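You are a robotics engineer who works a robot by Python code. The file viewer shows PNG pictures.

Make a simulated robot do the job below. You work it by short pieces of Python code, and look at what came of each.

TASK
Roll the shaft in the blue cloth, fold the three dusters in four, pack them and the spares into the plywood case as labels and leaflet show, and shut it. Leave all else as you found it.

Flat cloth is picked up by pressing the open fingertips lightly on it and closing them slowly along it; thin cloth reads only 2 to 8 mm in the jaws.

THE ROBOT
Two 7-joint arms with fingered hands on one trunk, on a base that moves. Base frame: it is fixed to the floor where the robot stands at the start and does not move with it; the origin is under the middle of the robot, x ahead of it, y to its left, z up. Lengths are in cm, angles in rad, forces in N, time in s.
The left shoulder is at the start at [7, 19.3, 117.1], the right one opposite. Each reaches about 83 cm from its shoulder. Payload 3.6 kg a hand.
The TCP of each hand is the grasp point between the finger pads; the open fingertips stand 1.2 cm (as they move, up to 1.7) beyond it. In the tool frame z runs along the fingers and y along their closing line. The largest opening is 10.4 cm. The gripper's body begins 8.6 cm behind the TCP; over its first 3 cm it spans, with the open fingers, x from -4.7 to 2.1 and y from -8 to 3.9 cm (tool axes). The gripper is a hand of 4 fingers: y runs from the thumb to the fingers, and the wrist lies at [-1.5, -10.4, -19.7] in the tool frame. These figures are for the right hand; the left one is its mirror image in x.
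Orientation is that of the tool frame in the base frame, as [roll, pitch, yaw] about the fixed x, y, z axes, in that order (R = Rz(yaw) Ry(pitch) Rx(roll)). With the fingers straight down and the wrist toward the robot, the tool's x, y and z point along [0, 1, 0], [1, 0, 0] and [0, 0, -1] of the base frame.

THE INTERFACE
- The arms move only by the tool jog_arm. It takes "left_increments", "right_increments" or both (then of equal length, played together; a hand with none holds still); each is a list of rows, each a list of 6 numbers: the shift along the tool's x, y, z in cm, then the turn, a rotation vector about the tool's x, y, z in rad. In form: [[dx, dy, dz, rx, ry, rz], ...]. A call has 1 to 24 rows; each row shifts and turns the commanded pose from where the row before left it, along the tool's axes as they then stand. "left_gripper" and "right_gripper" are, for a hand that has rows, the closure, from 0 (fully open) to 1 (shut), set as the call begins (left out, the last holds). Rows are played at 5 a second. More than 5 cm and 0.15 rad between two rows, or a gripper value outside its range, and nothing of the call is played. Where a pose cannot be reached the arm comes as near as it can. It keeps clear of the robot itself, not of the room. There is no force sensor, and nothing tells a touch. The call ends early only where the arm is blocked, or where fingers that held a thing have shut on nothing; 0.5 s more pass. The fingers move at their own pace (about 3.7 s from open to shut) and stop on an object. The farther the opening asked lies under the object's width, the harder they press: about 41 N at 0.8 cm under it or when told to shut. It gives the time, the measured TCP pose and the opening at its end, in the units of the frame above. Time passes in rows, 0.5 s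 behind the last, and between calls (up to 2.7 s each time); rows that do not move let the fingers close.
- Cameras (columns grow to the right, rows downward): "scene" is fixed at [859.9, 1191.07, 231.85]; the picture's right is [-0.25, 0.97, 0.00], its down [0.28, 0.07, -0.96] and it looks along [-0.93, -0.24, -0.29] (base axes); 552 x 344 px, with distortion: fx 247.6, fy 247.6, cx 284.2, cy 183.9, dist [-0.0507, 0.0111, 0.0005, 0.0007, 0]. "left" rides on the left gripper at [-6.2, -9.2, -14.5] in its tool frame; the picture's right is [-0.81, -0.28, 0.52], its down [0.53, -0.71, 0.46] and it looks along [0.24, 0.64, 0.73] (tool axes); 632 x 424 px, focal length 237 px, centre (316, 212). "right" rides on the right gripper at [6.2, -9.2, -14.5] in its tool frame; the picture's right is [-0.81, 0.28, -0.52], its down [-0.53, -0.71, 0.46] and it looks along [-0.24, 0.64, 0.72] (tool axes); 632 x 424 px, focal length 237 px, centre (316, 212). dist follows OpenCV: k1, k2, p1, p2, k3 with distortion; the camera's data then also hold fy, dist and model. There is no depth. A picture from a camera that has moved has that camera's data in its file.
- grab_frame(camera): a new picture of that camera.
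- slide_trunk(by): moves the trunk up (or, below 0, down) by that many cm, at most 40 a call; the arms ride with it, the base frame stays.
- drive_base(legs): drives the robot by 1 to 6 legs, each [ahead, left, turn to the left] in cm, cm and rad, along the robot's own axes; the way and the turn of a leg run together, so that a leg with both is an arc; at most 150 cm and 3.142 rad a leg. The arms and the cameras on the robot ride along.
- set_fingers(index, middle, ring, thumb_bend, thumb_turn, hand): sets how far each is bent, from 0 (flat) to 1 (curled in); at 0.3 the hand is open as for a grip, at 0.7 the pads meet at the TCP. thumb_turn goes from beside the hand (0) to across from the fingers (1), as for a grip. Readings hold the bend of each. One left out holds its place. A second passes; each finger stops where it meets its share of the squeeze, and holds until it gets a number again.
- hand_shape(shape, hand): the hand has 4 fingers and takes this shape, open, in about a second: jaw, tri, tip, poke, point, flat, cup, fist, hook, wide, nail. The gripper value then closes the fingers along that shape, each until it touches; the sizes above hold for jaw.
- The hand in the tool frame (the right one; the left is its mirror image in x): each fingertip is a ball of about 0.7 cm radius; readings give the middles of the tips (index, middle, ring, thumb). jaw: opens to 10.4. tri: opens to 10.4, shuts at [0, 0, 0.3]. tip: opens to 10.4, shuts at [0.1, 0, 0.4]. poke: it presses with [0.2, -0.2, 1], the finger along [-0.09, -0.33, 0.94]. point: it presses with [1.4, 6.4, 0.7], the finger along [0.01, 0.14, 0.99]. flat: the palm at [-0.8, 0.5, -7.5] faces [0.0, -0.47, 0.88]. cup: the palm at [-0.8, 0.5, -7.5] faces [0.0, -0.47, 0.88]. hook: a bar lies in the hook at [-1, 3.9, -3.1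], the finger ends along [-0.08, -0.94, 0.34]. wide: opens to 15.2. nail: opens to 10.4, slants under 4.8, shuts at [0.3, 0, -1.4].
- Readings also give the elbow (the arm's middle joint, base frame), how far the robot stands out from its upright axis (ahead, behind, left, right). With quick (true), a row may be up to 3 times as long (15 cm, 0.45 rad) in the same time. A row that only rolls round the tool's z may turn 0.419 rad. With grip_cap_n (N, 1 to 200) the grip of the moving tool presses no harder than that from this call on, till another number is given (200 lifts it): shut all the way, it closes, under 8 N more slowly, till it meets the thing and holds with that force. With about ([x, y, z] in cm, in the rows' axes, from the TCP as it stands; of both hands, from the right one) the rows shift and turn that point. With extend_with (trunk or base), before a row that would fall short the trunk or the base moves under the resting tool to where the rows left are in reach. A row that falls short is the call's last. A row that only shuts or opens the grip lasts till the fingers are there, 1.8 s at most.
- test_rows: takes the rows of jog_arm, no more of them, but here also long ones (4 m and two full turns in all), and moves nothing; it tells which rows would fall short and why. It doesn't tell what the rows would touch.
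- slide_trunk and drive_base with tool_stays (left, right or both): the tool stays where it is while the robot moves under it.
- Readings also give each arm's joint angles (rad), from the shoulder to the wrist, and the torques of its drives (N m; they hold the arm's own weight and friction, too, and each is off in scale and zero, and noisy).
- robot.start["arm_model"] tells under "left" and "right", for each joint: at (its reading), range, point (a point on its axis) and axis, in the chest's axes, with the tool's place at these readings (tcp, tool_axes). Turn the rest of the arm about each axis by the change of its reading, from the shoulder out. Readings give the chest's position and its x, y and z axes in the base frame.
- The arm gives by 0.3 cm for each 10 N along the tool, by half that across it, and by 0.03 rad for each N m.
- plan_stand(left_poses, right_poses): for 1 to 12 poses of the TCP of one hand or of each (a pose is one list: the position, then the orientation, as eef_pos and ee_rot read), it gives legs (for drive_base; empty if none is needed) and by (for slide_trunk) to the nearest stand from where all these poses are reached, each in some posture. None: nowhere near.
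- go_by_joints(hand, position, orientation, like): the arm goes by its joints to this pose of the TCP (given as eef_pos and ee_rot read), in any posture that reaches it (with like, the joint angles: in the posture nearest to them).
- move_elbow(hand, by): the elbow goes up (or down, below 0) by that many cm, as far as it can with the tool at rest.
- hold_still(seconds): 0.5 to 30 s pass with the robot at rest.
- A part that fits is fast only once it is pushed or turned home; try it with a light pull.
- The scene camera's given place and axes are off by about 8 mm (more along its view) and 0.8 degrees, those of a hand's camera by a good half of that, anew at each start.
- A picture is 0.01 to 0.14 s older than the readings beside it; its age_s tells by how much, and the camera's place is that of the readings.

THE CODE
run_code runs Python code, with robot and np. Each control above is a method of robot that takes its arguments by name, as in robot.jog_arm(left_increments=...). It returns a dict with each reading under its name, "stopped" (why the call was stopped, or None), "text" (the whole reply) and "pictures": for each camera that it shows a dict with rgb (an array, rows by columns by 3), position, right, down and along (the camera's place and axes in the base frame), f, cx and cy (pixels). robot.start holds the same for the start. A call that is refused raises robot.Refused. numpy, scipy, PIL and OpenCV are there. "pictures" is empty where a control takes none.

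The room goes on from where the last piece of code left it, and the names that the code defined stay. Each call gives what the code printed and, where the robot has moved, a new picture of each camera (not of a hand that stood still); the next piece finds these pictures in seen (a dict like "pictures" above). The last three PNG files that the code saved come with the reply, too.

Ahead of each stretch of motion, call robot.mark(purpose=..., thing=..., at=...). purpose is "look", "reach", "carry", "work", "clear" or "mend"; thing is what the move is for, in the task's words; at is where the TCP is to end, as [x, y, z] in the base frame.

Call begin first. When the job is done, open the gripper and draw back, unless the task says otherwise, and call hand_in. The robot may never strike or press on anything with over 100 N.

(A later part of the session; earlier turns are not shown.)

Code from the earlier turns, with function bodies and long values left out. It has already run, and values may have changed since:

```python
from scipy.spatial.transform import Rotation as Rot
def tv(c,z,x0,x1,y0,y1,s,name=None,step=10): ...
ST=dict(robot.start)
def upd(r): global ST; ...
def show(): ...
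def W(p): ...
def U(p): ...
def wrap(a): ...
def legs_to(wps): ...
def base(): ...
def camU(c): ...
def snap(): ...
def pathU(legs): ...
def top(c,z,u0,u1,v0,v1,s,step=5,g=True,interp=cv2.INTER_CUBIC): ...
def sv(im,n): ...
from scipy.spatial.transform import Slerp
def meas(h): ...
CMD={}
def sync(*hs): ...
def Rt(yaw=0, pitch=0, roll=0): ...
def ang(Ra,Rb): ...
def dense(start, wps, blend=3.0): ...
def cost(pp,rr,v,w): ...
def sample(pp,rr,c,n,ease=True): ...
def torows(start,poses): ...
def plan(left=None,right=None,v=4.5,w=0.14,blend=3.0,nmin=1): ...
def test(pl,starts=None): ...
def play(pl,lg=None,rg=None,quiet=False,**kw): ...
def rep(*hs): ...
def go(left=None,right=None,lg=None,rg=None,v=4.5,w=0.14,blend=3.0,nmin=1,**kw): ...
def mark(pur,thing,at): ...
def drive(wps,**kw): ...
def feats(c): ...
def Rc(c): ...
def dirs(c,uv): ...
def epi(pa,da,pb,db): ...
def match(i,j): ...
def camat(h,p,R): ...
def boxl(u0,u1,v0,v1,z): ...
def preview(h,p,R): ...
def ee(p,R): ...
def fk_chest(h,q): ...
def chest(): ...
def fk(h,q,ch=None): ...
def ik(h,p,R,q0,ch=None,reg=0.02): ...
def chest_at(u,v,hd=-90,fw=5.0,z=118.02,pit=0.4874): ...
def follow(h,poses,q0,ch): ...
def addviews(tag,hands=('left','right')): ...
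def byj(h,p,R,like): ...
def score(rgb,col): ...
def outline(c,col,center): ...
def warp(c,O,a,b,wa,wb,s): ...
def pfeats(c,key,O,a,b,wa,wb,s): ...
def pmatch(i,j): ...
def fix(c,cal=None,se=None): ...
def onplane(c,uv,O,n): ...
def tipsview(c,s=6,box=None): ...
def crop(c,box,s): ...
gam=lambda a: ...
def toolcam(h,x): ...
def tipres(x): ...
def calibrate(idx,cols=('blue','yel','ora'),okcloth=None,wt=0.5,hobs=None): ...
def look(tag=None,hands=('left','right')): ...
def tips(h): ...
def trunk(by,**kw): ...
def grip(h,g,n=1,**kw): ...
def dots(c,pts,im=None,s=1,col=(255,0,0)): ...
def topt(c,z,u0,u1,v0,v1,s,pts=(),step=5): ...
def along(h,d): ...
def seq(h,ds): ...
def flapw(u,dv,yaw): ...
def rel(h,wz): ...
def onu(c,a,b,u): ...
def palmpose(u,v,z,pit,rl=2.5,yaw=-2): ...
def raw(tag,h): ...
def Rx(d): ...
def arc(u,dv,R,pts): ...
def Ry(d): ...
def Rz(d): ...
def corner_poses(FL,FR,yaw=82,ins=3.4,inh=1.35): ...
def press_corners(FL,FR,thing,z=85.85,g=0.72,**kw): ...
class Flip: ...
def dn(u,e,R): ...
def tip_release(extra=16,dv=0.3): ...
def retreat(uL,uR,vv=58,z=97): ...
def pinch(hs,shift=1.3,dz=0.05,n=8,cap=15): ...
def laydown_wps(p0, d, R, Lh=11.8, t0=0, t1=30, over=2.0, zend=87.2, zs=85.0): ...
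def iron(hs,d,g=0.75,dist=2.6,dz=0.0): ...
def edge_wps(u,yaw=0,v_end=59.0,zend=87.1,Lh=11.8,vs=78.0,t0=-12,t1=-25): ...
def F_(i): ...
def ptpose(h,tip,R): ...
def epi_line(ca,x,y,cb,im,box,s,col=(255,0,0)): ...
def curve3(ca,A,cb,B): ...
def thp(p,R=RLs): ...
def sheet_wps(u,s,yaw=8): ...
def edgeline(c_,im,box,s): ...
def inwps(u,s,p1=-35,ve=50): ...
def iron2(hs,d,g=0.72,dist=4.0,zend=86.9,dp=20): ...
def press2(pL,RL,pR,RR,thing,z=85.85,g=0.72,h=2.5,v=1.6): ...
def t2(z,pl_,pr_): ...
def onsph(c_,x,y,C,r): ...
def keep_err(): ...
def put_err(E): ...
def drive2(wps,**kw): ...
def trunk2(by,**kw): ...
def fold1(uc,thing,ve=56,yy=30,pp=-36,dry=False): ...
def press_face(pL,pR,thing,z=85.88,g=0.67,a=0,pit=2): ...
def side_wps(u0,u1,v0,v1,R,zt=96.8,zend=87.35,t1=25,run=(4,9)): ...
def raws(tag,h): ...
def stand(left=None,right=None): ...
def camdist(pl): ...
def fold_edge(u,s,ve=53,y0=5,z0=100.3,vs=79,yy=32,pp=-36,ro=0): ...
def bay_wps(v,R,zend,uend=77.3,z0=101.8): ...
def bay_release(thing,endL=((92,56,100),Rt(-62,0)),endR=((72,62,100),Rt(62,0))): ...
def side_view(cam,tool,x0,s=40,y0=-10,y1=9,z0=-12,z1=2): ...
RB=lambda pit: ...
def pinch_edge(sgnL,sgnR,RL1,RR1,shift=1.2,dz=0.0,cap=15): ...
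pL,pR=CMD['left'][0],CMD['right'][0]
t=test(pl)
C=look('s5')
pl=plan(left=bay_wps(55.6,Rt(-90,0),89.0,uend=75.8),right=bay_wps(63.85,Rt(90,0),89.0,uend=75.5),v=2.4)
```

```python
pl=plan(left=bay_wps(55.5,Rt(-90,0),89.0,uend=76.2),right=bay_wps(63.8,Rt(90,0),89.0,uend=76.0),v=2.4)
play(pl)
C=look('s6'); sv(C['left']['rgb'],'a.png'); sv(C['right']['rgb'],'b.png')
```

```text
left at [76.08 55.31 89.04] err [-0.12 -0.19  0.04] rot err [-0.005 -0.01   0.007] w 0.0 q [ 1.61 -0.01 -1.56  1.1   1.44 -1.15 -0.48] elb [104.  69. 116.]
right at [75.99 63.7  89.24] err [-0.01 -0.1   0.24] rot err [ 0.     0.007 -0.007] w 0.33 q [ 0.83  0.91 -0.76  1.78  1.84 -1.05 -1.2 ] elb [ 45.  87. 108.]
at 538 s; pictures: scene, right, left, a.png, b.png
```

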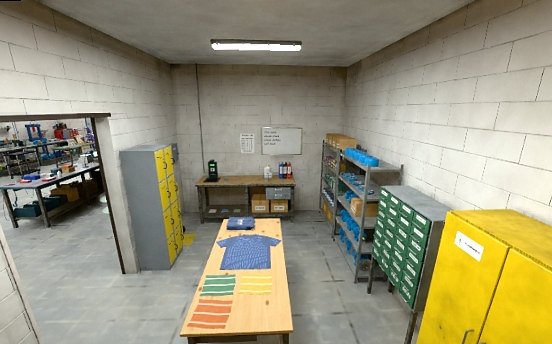

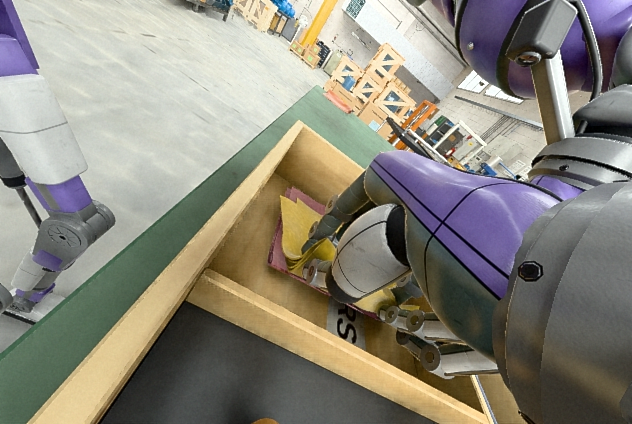

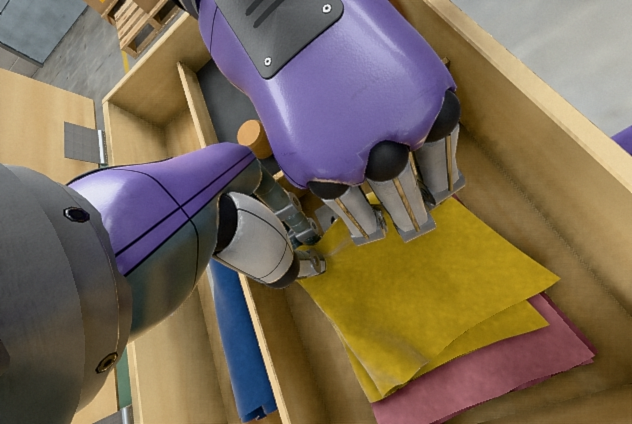

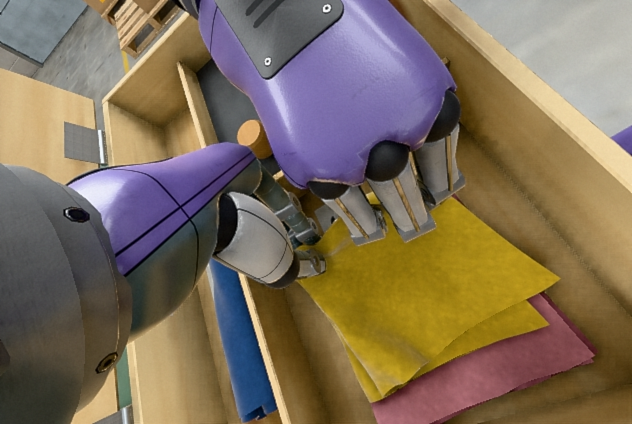

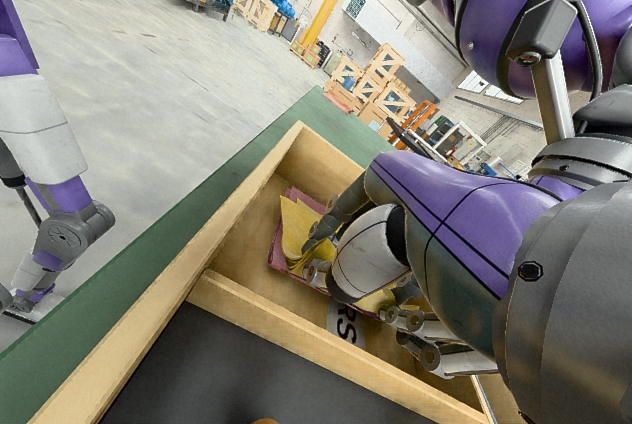

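```python
ok=bay_release('yellow duster',endL=((96,56,100),Rt(-68,0)),endR=((76,63,100),Rt(66,0))); print(ok)
C=look('s7'); sv(C['left']['rgb'],'a.png'); sv(C['right']['rgb'],'b.png')
sv(np.hstack([topt(C[h],87.2,66,94,46,74,20) for h in ('left','right')]),'c.png')
```

```text
left at [ 95.9   55.88 100.17] err [-0.1  -0.12  0.17] rot err [ 0.    -0.009  0.005] w 2.71 q [ 1.63  0.84 -1.34  1.87  1.51 -1.01 -0.21] elb [129.  76. 119.]
right at [ 76.09  62.9  100.27] err [ 0.09 -0.1   0.27] rot err [-0.002  0.003 -0.011] w 2.66 q [ 1.15  0.98 -0.82  2.18  1.36 -1.21 -0.14] elb [ 44.  83. 113.]
True
at 543 s; pictures: scene, right, left, a.png, b.png, c.png
```

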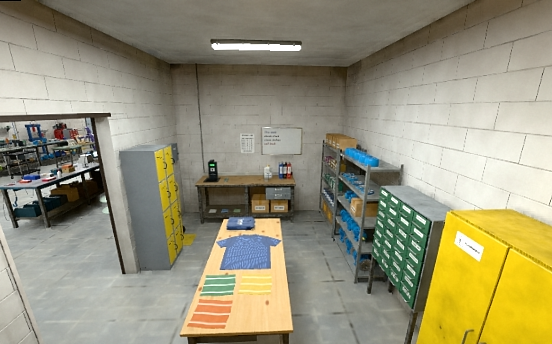

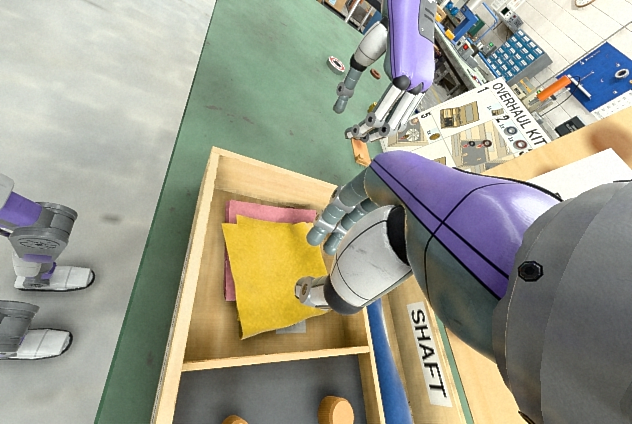

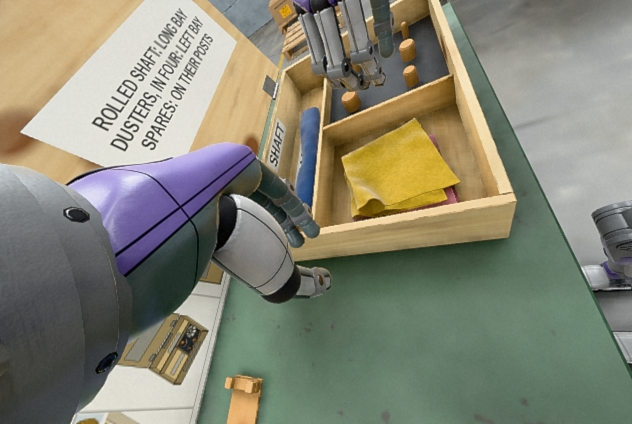

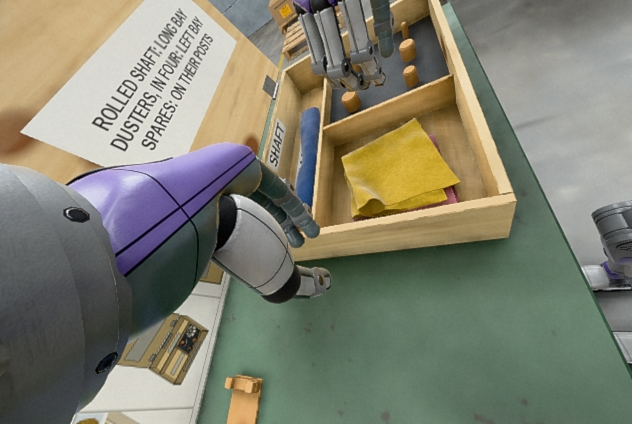

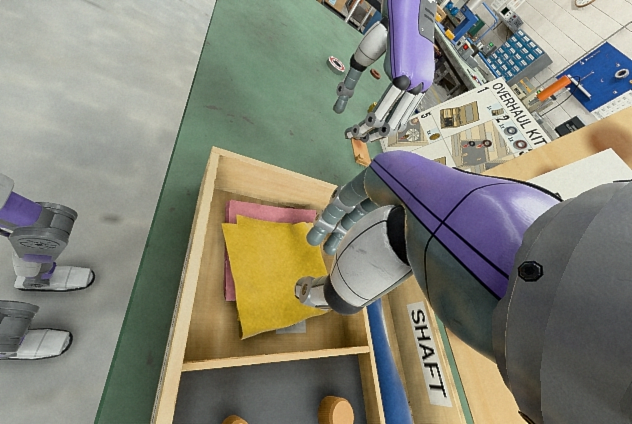

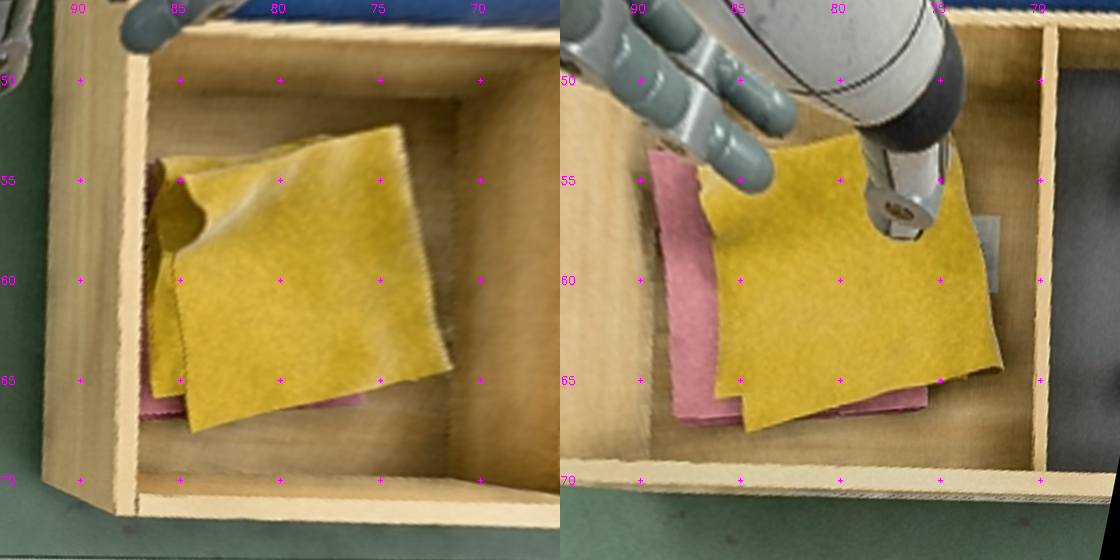

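```python
mark('reach','orange duster',(185,57,86))
drive2([(178,103.3,-90)])
pl=plan(left=[((189.5,55.5,95),Rt(-82,0))],right=[((177.5,65.3,95),Rt(82,0))],v=3.6); t=test(pl); print(t,camdist(pl))
if t.startswith('every'):
    play(pl,lg=0.62,rg=0.62)
    C=look('t1'); sv(crop(C['left'],(300,140,560,380),4),'a.png'); sv(crop(C['right'],(230,130,430,330),5),'b.png')
    sv(np.hstack([topt(C[h],86,169,193,50,74,24) for h in ('left','right')]),'c.png')
```

```text
base [178.1 103.5 -89.8]
left at [186.05  56.15 100.18] err [-0.1  -0.12  0.17] rot err [ 0.    -0.009  0.005] w 2.71 q [ 1.63  0.84 -1.35  1.87  1.51 -1.01 -0.21] elb [219.  77. 119.]
right at [166.2   63.15 100.27] err [ 0.1  -0.1   0.27] rot err [-0.002  0.003 -0.011] w 2.66 q [ 1.15  0.98 -0.82  2.18  1.37 -1.21 -0.15] elb [134.  84. 113.]
every row is in reach
left fingertips at the last pose, as now bent (base frame): [[158.9, 113.6, 94.8], [159.7, 112.1, 94.8], [160.5, 110.6, 95.2], [162.9, 115.0, 95.0]]
right fingertips at the last pose, as now bent (base frame): [[148.6, 120.3, 94.8], [149.0, 118.7, 94.8], [149.3, 117.0, 95.2], [144.6, 119.0, 94.9]] 30.13329762757562
left at [189.44  55.38  95.23] err [-0.06 -0.12  0.23] rot err [-0.003 -0.007  0.006] w 3.79 q [ 1.52  0.83 -1.32  1.68  1.71 -1.04 -0.74] elb [219.  77. 116.]
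right at [177.65  65.04  95.29] err [ 0.15 -0.26  0.29] rot err [-0.002 -0.001 -0.011] w 3.74 q [ 1.17  0.64 -1.01  2.06  1.22 -1.24 -0.25] elb [142.  78. 108.]
at 554 s; pictures: scene, right, left, a.png, b.png, c.png
```

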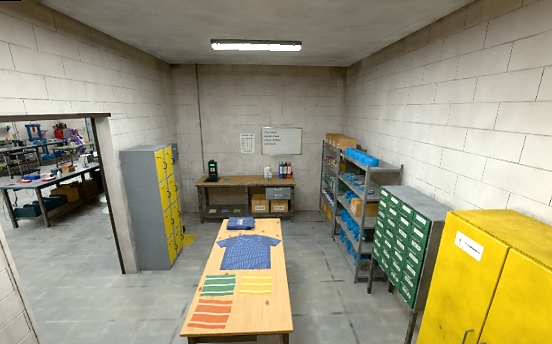

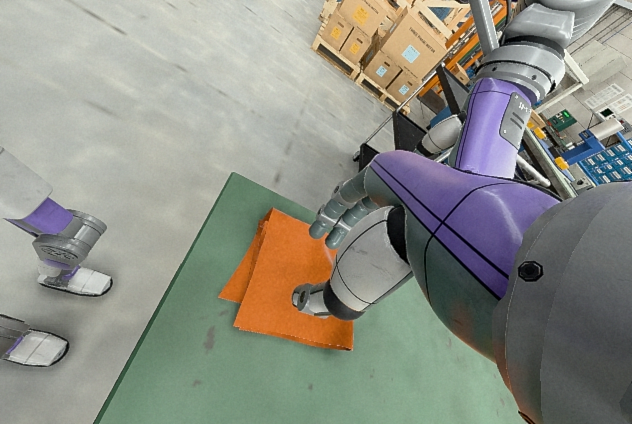

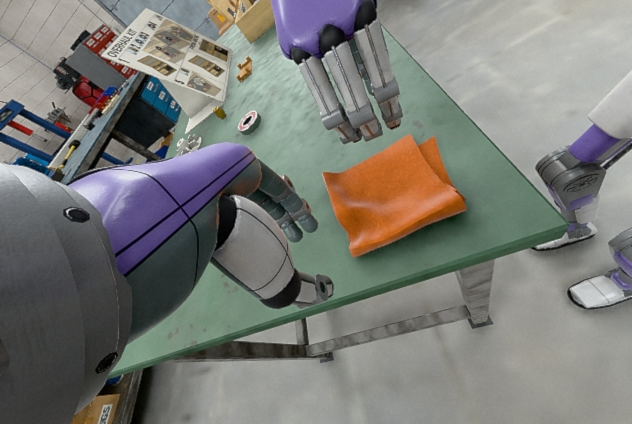

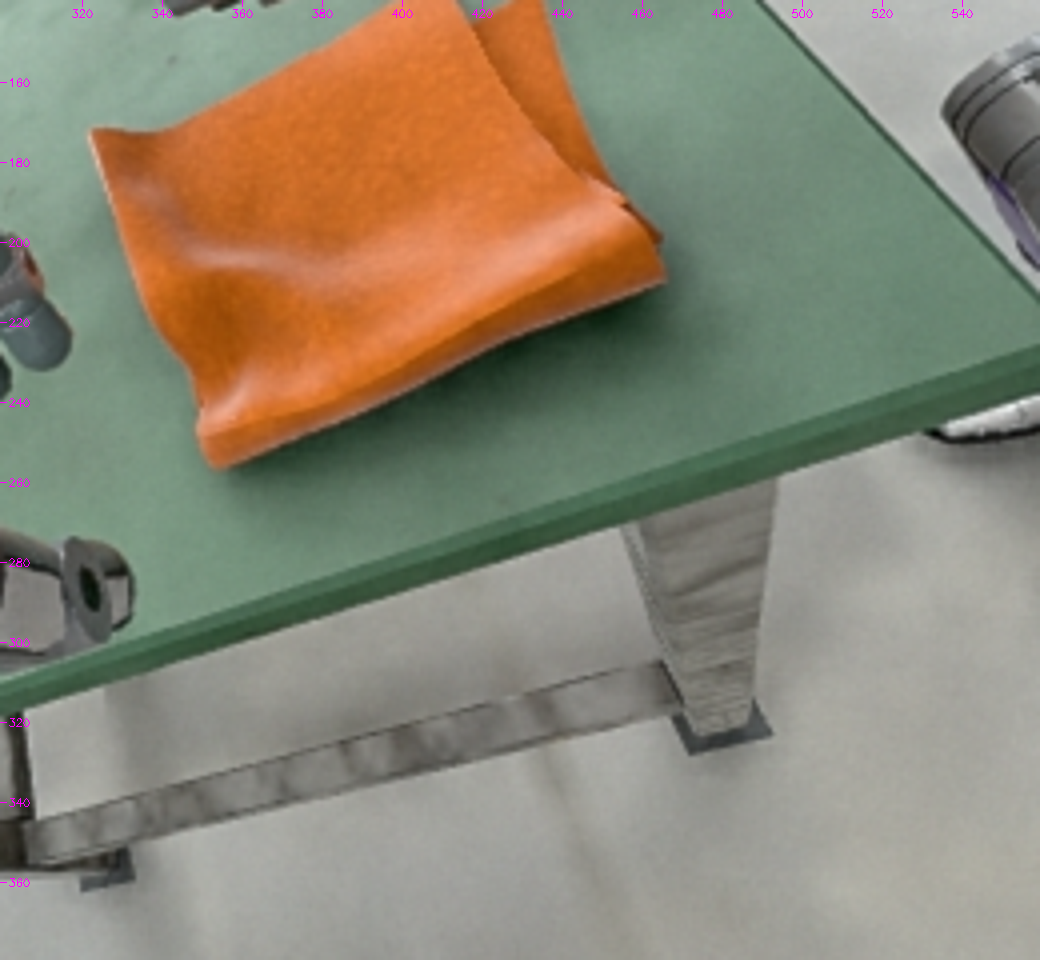

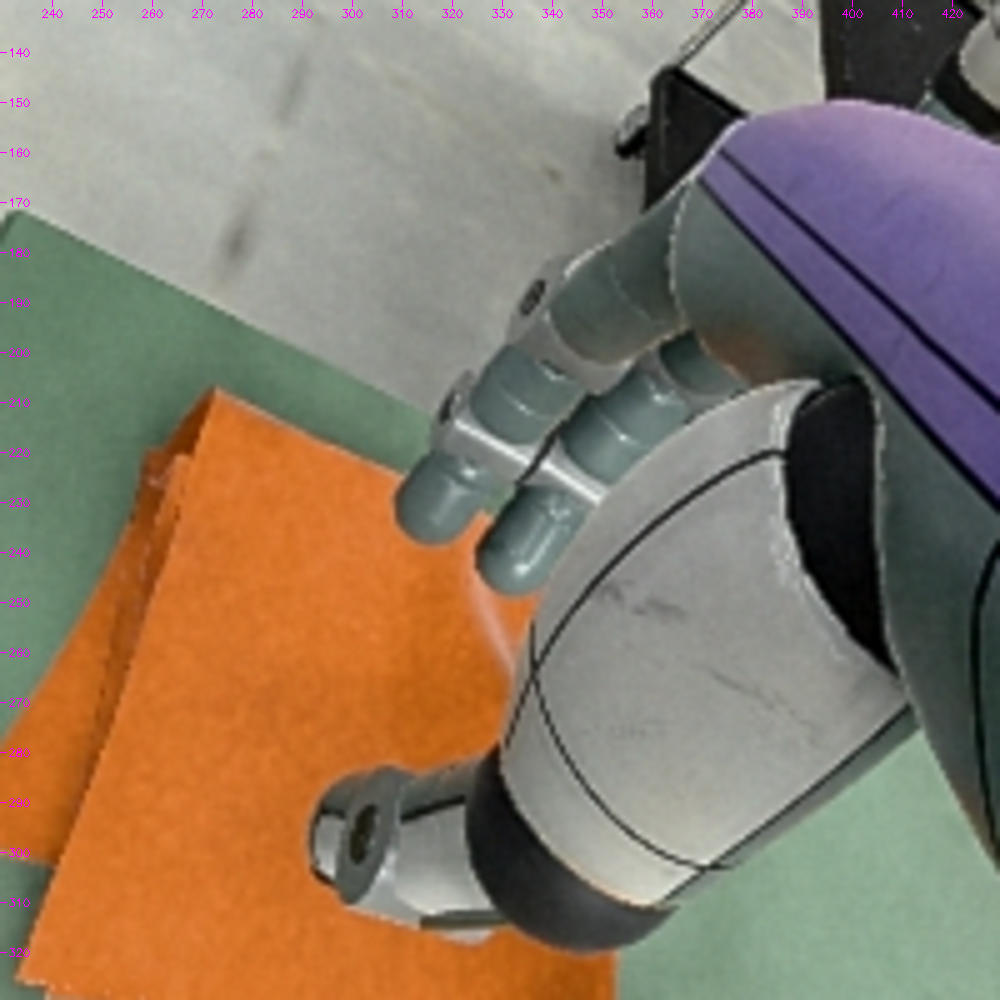

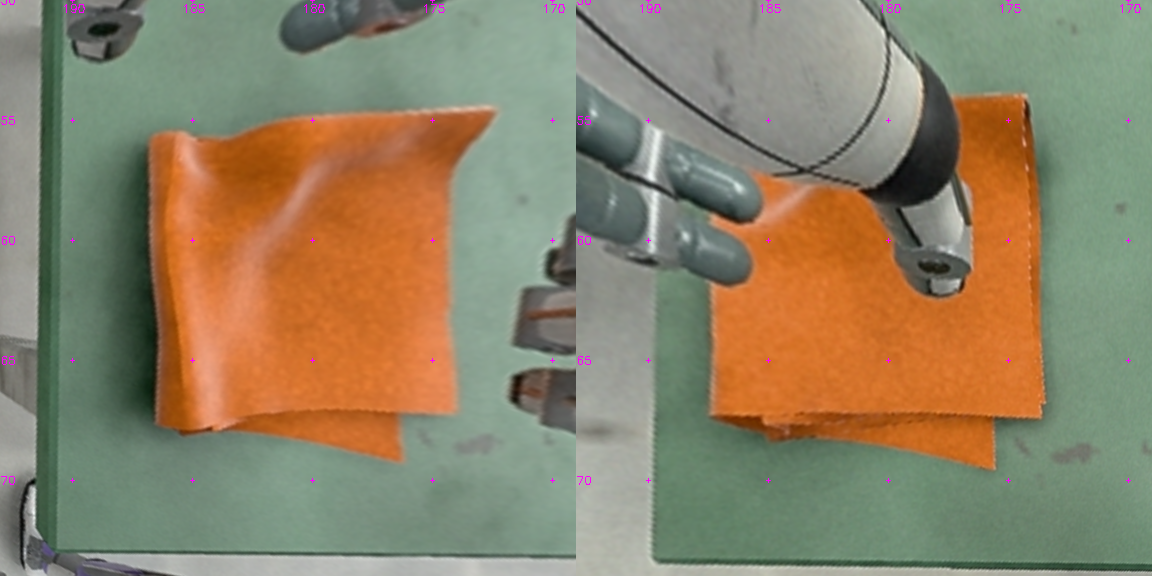

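```python
RLo,RRo=Rt(-90,4),Rt(90,-2)
mark('reach','orange duster',(185.4,58.4,85.85))
pl=plan(left=[((185.5,58.3,90.2),RLo),((185.4,58.3,85.87),RLo)],right=[((184.9,66.55,90.6),RRo),((185.2,66.55,85.85),RRo)],v=2.0,blend=1.5); t=test(pl); print(t,camdist(pl))
print([(a[0].round(1).tolist(),b[0].round(1).tolist()) for a,b in zip(pl['left'],pl['right'])])
if t.startswith('every'):
    play(pl,lg=0.65,rg=0.65); print(np.vstack([tips('left'),tips('right')]).round(2).tolist())
    C=look('t2'); sv(crop(C['left'],(230,130,530,400),3),'a.png'); sv(crop(C['right'],(150,130,450,400),3),'b.png')
```

```text
every row is in reach
left fingertips at the last pose, as now bent (base frame): [[153.6, 115.0, 85.9], [154.2, 113.4, 85.9], [154.7, 111.8, 86.3], [158.9, 116.3, 85.6]]
right fingertips at the last pose, as now bent (base frame): [[156.0, 124.4, 85.5], [156.5, 122.7, 85.5], [157.1, 121.1, 86.0], [151.0, 122.1, 85.9]] 20.807443364438154
[([189.0, 55.8, 94.4], [178.3, 65.4, 94.5]), ([188.1, 56.5, 93.3], [179.9, 65.7, 93.6]), ([187.2, 57.1, 92.2], [181.5, 66.0, 92.6]), ([186.3, 57.8, 91.1], [183.1, 66.3, 91.7]), ([185.6, 58.2, 89.8], [184.6, 66.5, 90.5]), ([185.5, 58.3, 88.2], [185.0, 66.6, 88.7]), ([185.4, 58.3, 86.7], [185.1, 66.6, 86.8]), ([185.4, 58.3, 85.9], [185.2, 66.6, 85.8])]
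left at [185.43  58.19  86.33] err [ 0.03 -0.11  0.46] rot err [ 0.    -0.012  0.002] w 3.63 q [ 1.35  0.73 -1.36  1.58  1.72 -0.92 -0.98] elb [216.  77. 112.]
right at [185.36  66.26  86.35] err [ 0.16 -0.29  0.5 ] rot err [-0.005  0.006 -0.008] w 3.72 q [ 1.11  0.39 -1.19  1.79  1.07 -1.16 -0.39] elb [150.  77. 104.]
[[182.89, 58.81, 86.03], [182.93, 57.09, 86.11], [182.83, 55.41, 86.44], [187.94, 58.2, 85.97], [187.86, 66.82, 85.91], [187.87, 65.11, 85.83], [187.9, 63.53, 86.29], [182.66, 66.19, 86.13]]
at 556 s; pictures: scene, right, left, a.png, b.png
```

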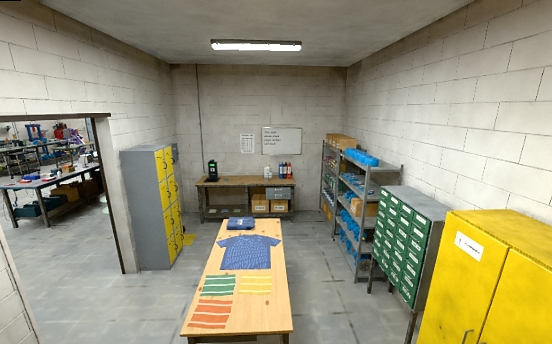

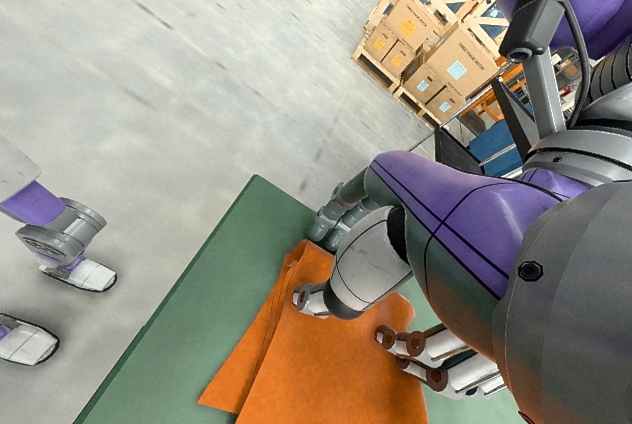

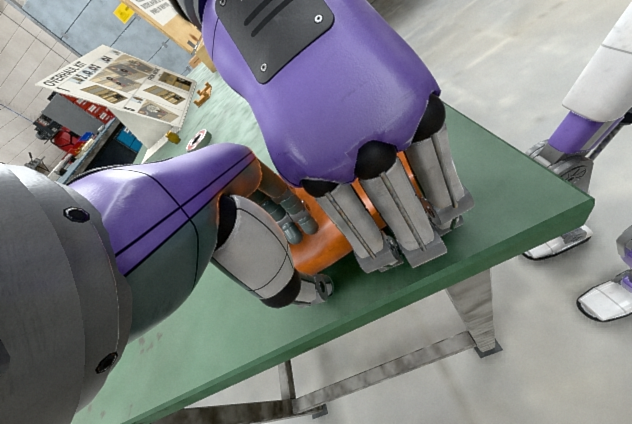

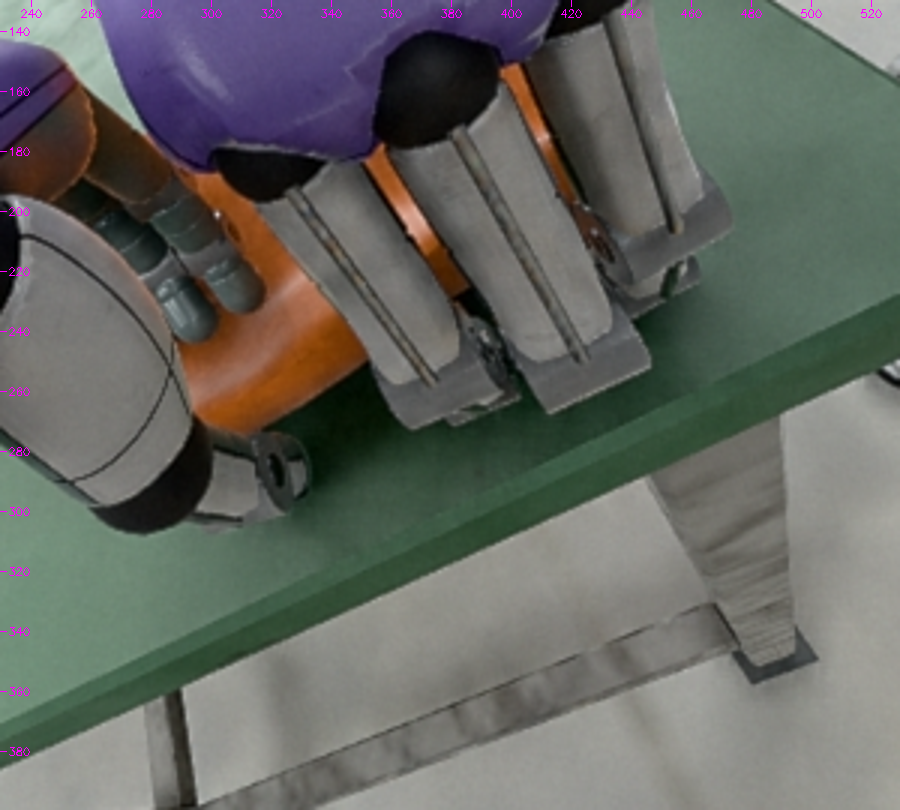

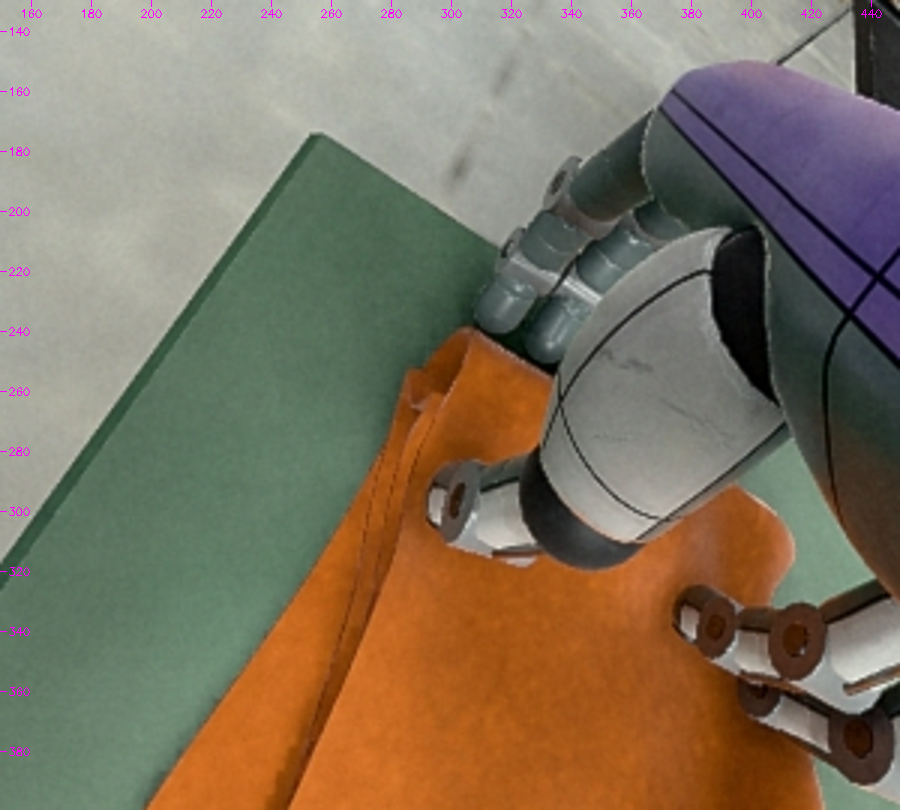

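```python
pinch_edge(+1,-1,Rt(-90,5),Rt(90,-2),shift=1.5,dz=0.03)
C=look('t3'); sv(crop(C['left'],(230,130,530,400),3),'a.png'); sv(crop(C['right'],(220,170,450,400),4),'b.png')
```

```text
left at [183.8   58.21  86.39] err [-0.1  -0.09  0.55] rot err [-0.002 -0.011  0.004] w 0.15 q [ 1.34  0.7  -1.36  1.58  1.71 -0.9  -0.95] elb [215.  77. 111.]
right at [183.91  66.23  86.42] err [ 0.21 -0.32  0.6 ] rot err [-0.007  0.002 -0.008] w 0.0 q [ 1.11  0.43 -1.18  1.82  1.09 -1.15 -0.41] elb [148.  78. 104.]
left [[-0.67, 0.39, 0.4], [1.24, 0.29, 0.29], [2.8, 0.01, 0.18], [-0.23, -1.31, 0.35]]
right [[0.59, 0.17, 0.44], [-1.06, 0.38, 0.39], [-2.76, 0.08, 0.09], [-0.15, -1.33, 0.31]]
at 559 s; pictures: scene, right, left, a.png, b.png
```

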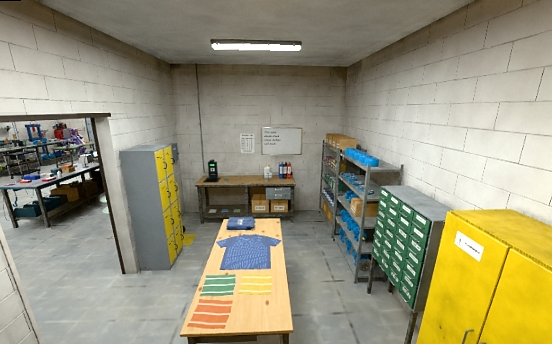

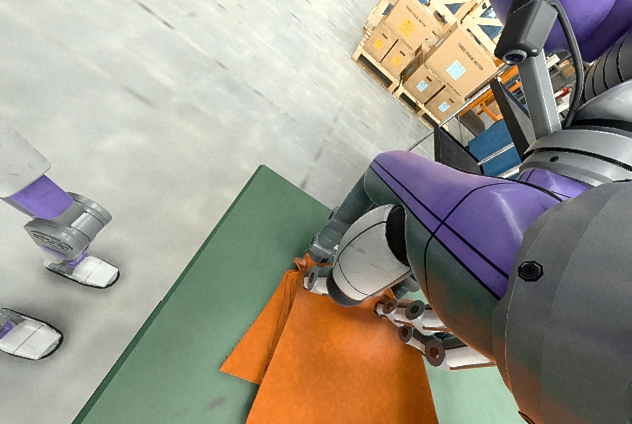

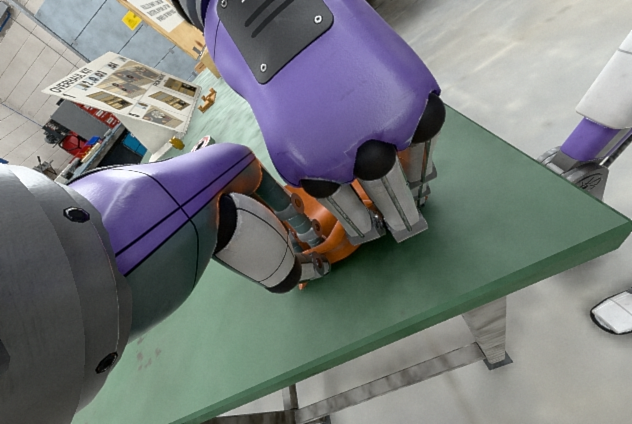

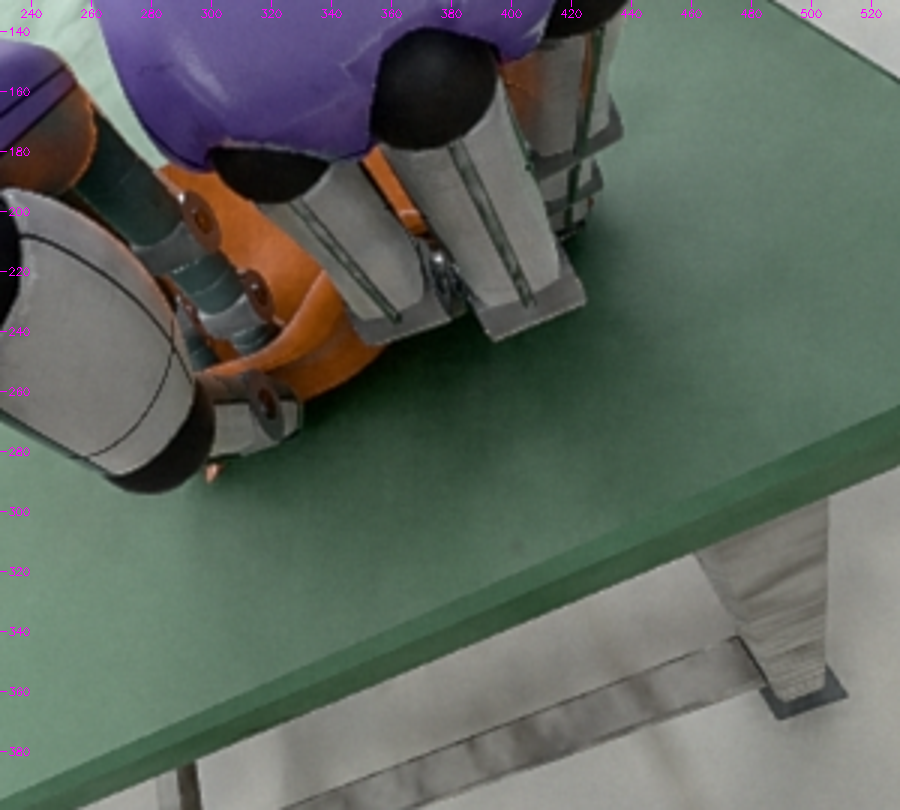

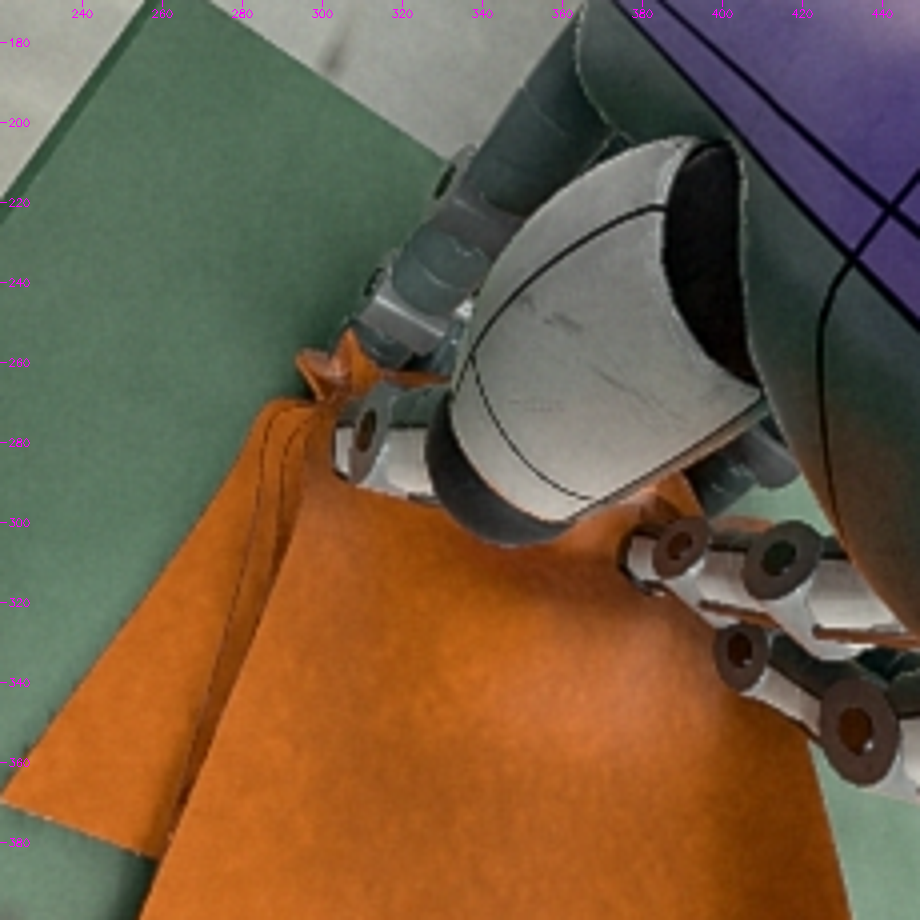

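```python
mark('carry','orange duster',(77.3,55.6,90))
pL,pR=CMD['left'][0],CMD['right'][0]
pl=plan(left=[(pL+np.array([-0.6,0,3.5]),Rt(-90,3)),(pL+np.array([-1.6,-0.5,8.5]),Rt(-90,0))],right=[(pR+np.array([-0.6,0,3.5]),Rt(90,-1)),(pR+np.array([-1.6,-0.5,8.5]),Rt(90,0))],v=1.8); t=test(pl); print(t,camdist(pl))
if t.startswith('every'):
    play(pl); print(ST['left_fingertips'],ST['right_fingertips'])
    C=look('t4'); sv(crop(C['left'],(230,130,530,400),3),'a.png'); sv(crop(C['right'],(170,170,450,424),3.5),'b.png')
```

```text
every row is in reach
left fingertips at the last pose, as now bent (base frame): [[152.9, 114.6, 94.1], [153.6, 112.6, 94.2], [154.4, 111.2, 94.5], [154.5, 114.5, 94.4]]
right fingertips at the last pose, as now bent (base frame): [[150.9, 121.8, 94.1], [151.5, 120.6, 94.1], [151.8, 119.0, 94.4], [149.7, 120.8, 94.2]] 20.347552678393534
left at [182.23  57.71  94.53] err [-0.07 -0.09  0.19] rot err [ 0.005 -0.009  0.007] w 0.0 q [ 1.54  0.68 -1.38  1.69  1.66 -1.04 -0.69] elb [215.  75. 116.]
right at [182.22  65.81  94.61] err [ 0.12 -0.24  0.29] rot err [-0.005  0.006 -0.006] w 0.0 q [ 1.21  0.49 -1.07  1.97  1.22 -1.27 -0.33] elb [146.  76. 107.]
[[-0.88, 0.45, 0.36], [1.23, 0.23, 0.25], [2.77, 0.0, 0.03], [-0.29, -1.13, 0.19]] [[0.33, 0.13, 0.25], [-1.08, 0.28, 0.42], [-2.76, 0.08, 0.09], [-0.35, -1.3, 0.27]]
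at 560 s; pictures: scene, right, left, a.png, b.png
```

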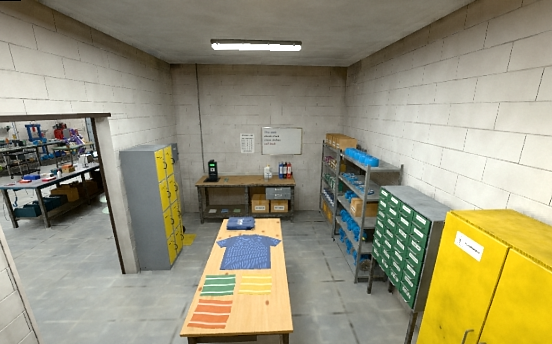

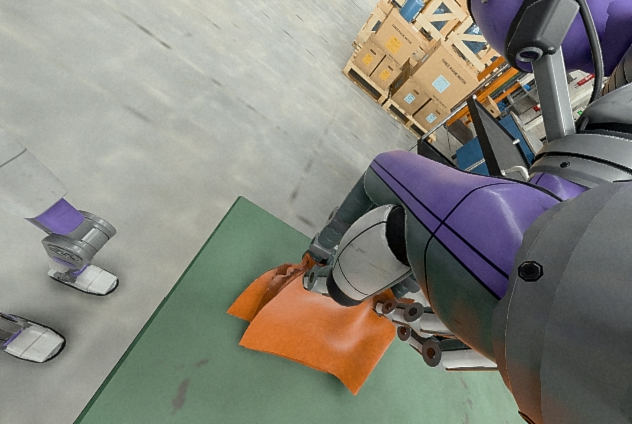

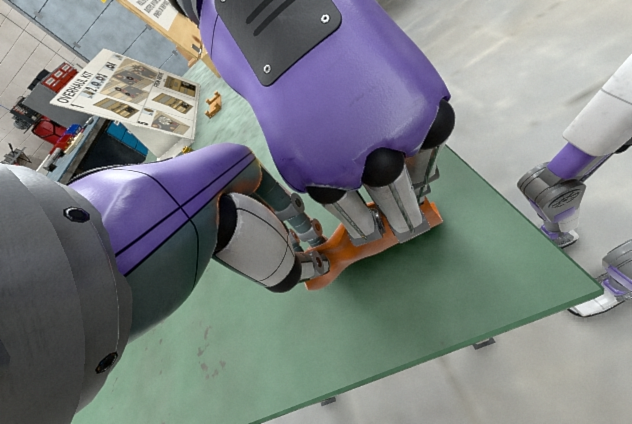

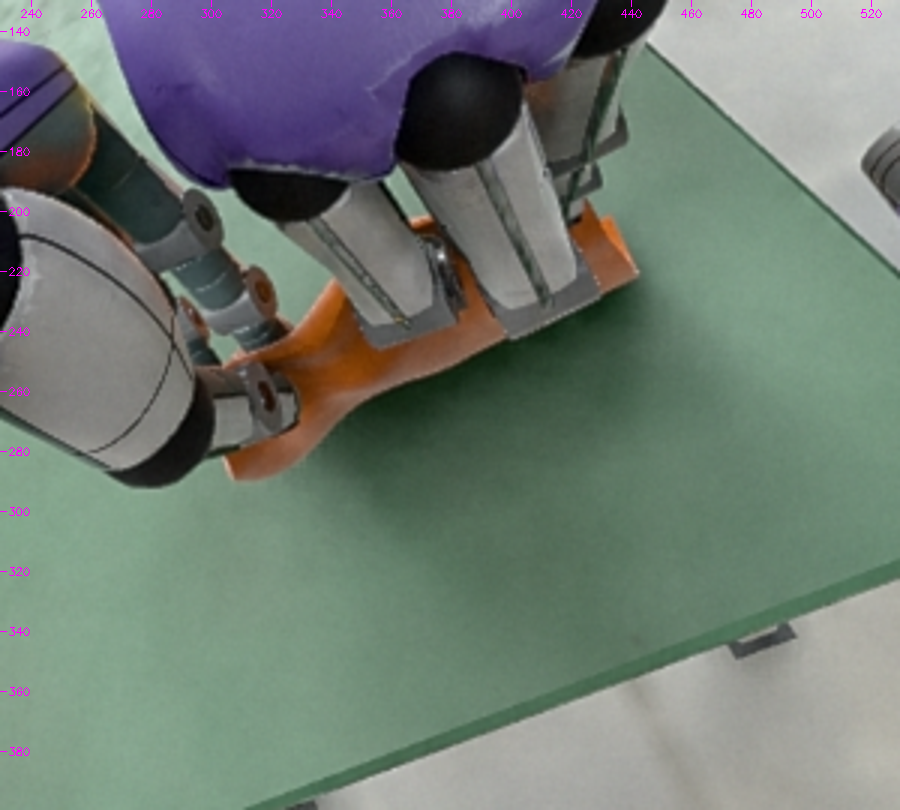

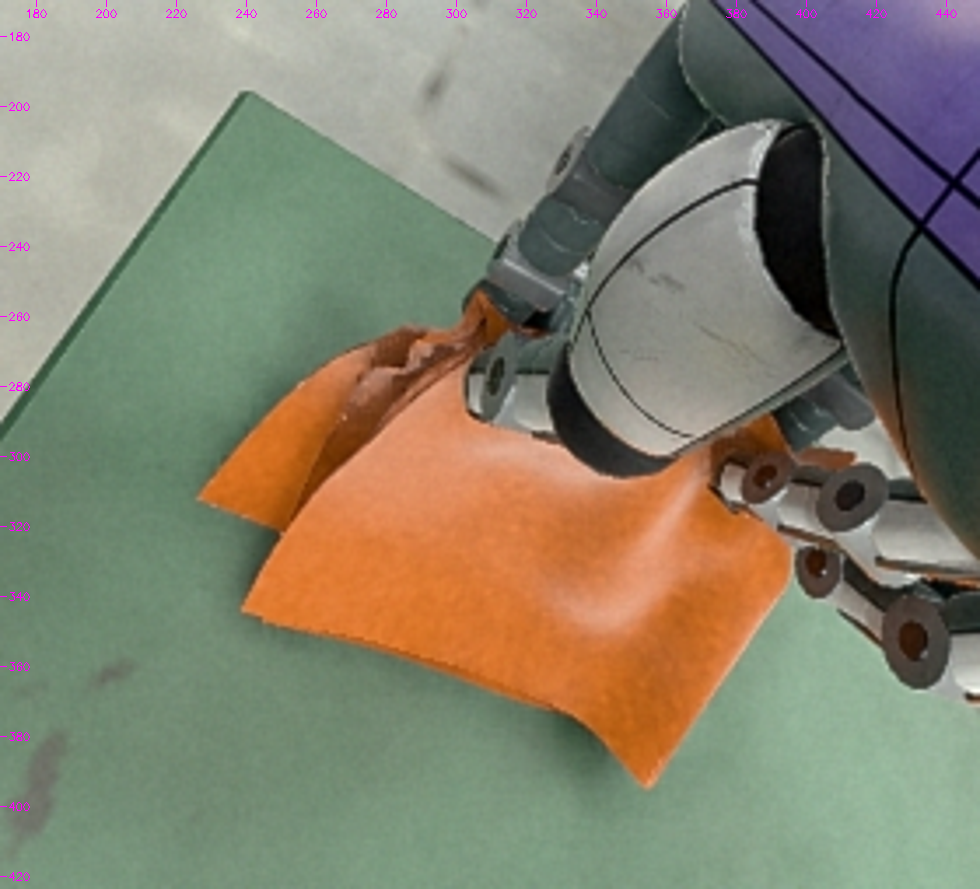

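```python
sv(crop(C['right'],(220,240,330,350),9),'a.png'); sv(crop(raws('t3','right'),(260,235,350,325),10),'b.png'); sv(crop(raws('t2','right'),(250,225,350,325),9),'c.png')
```

```text
at 560 s; pictures: a.png, b.png, c.png
```

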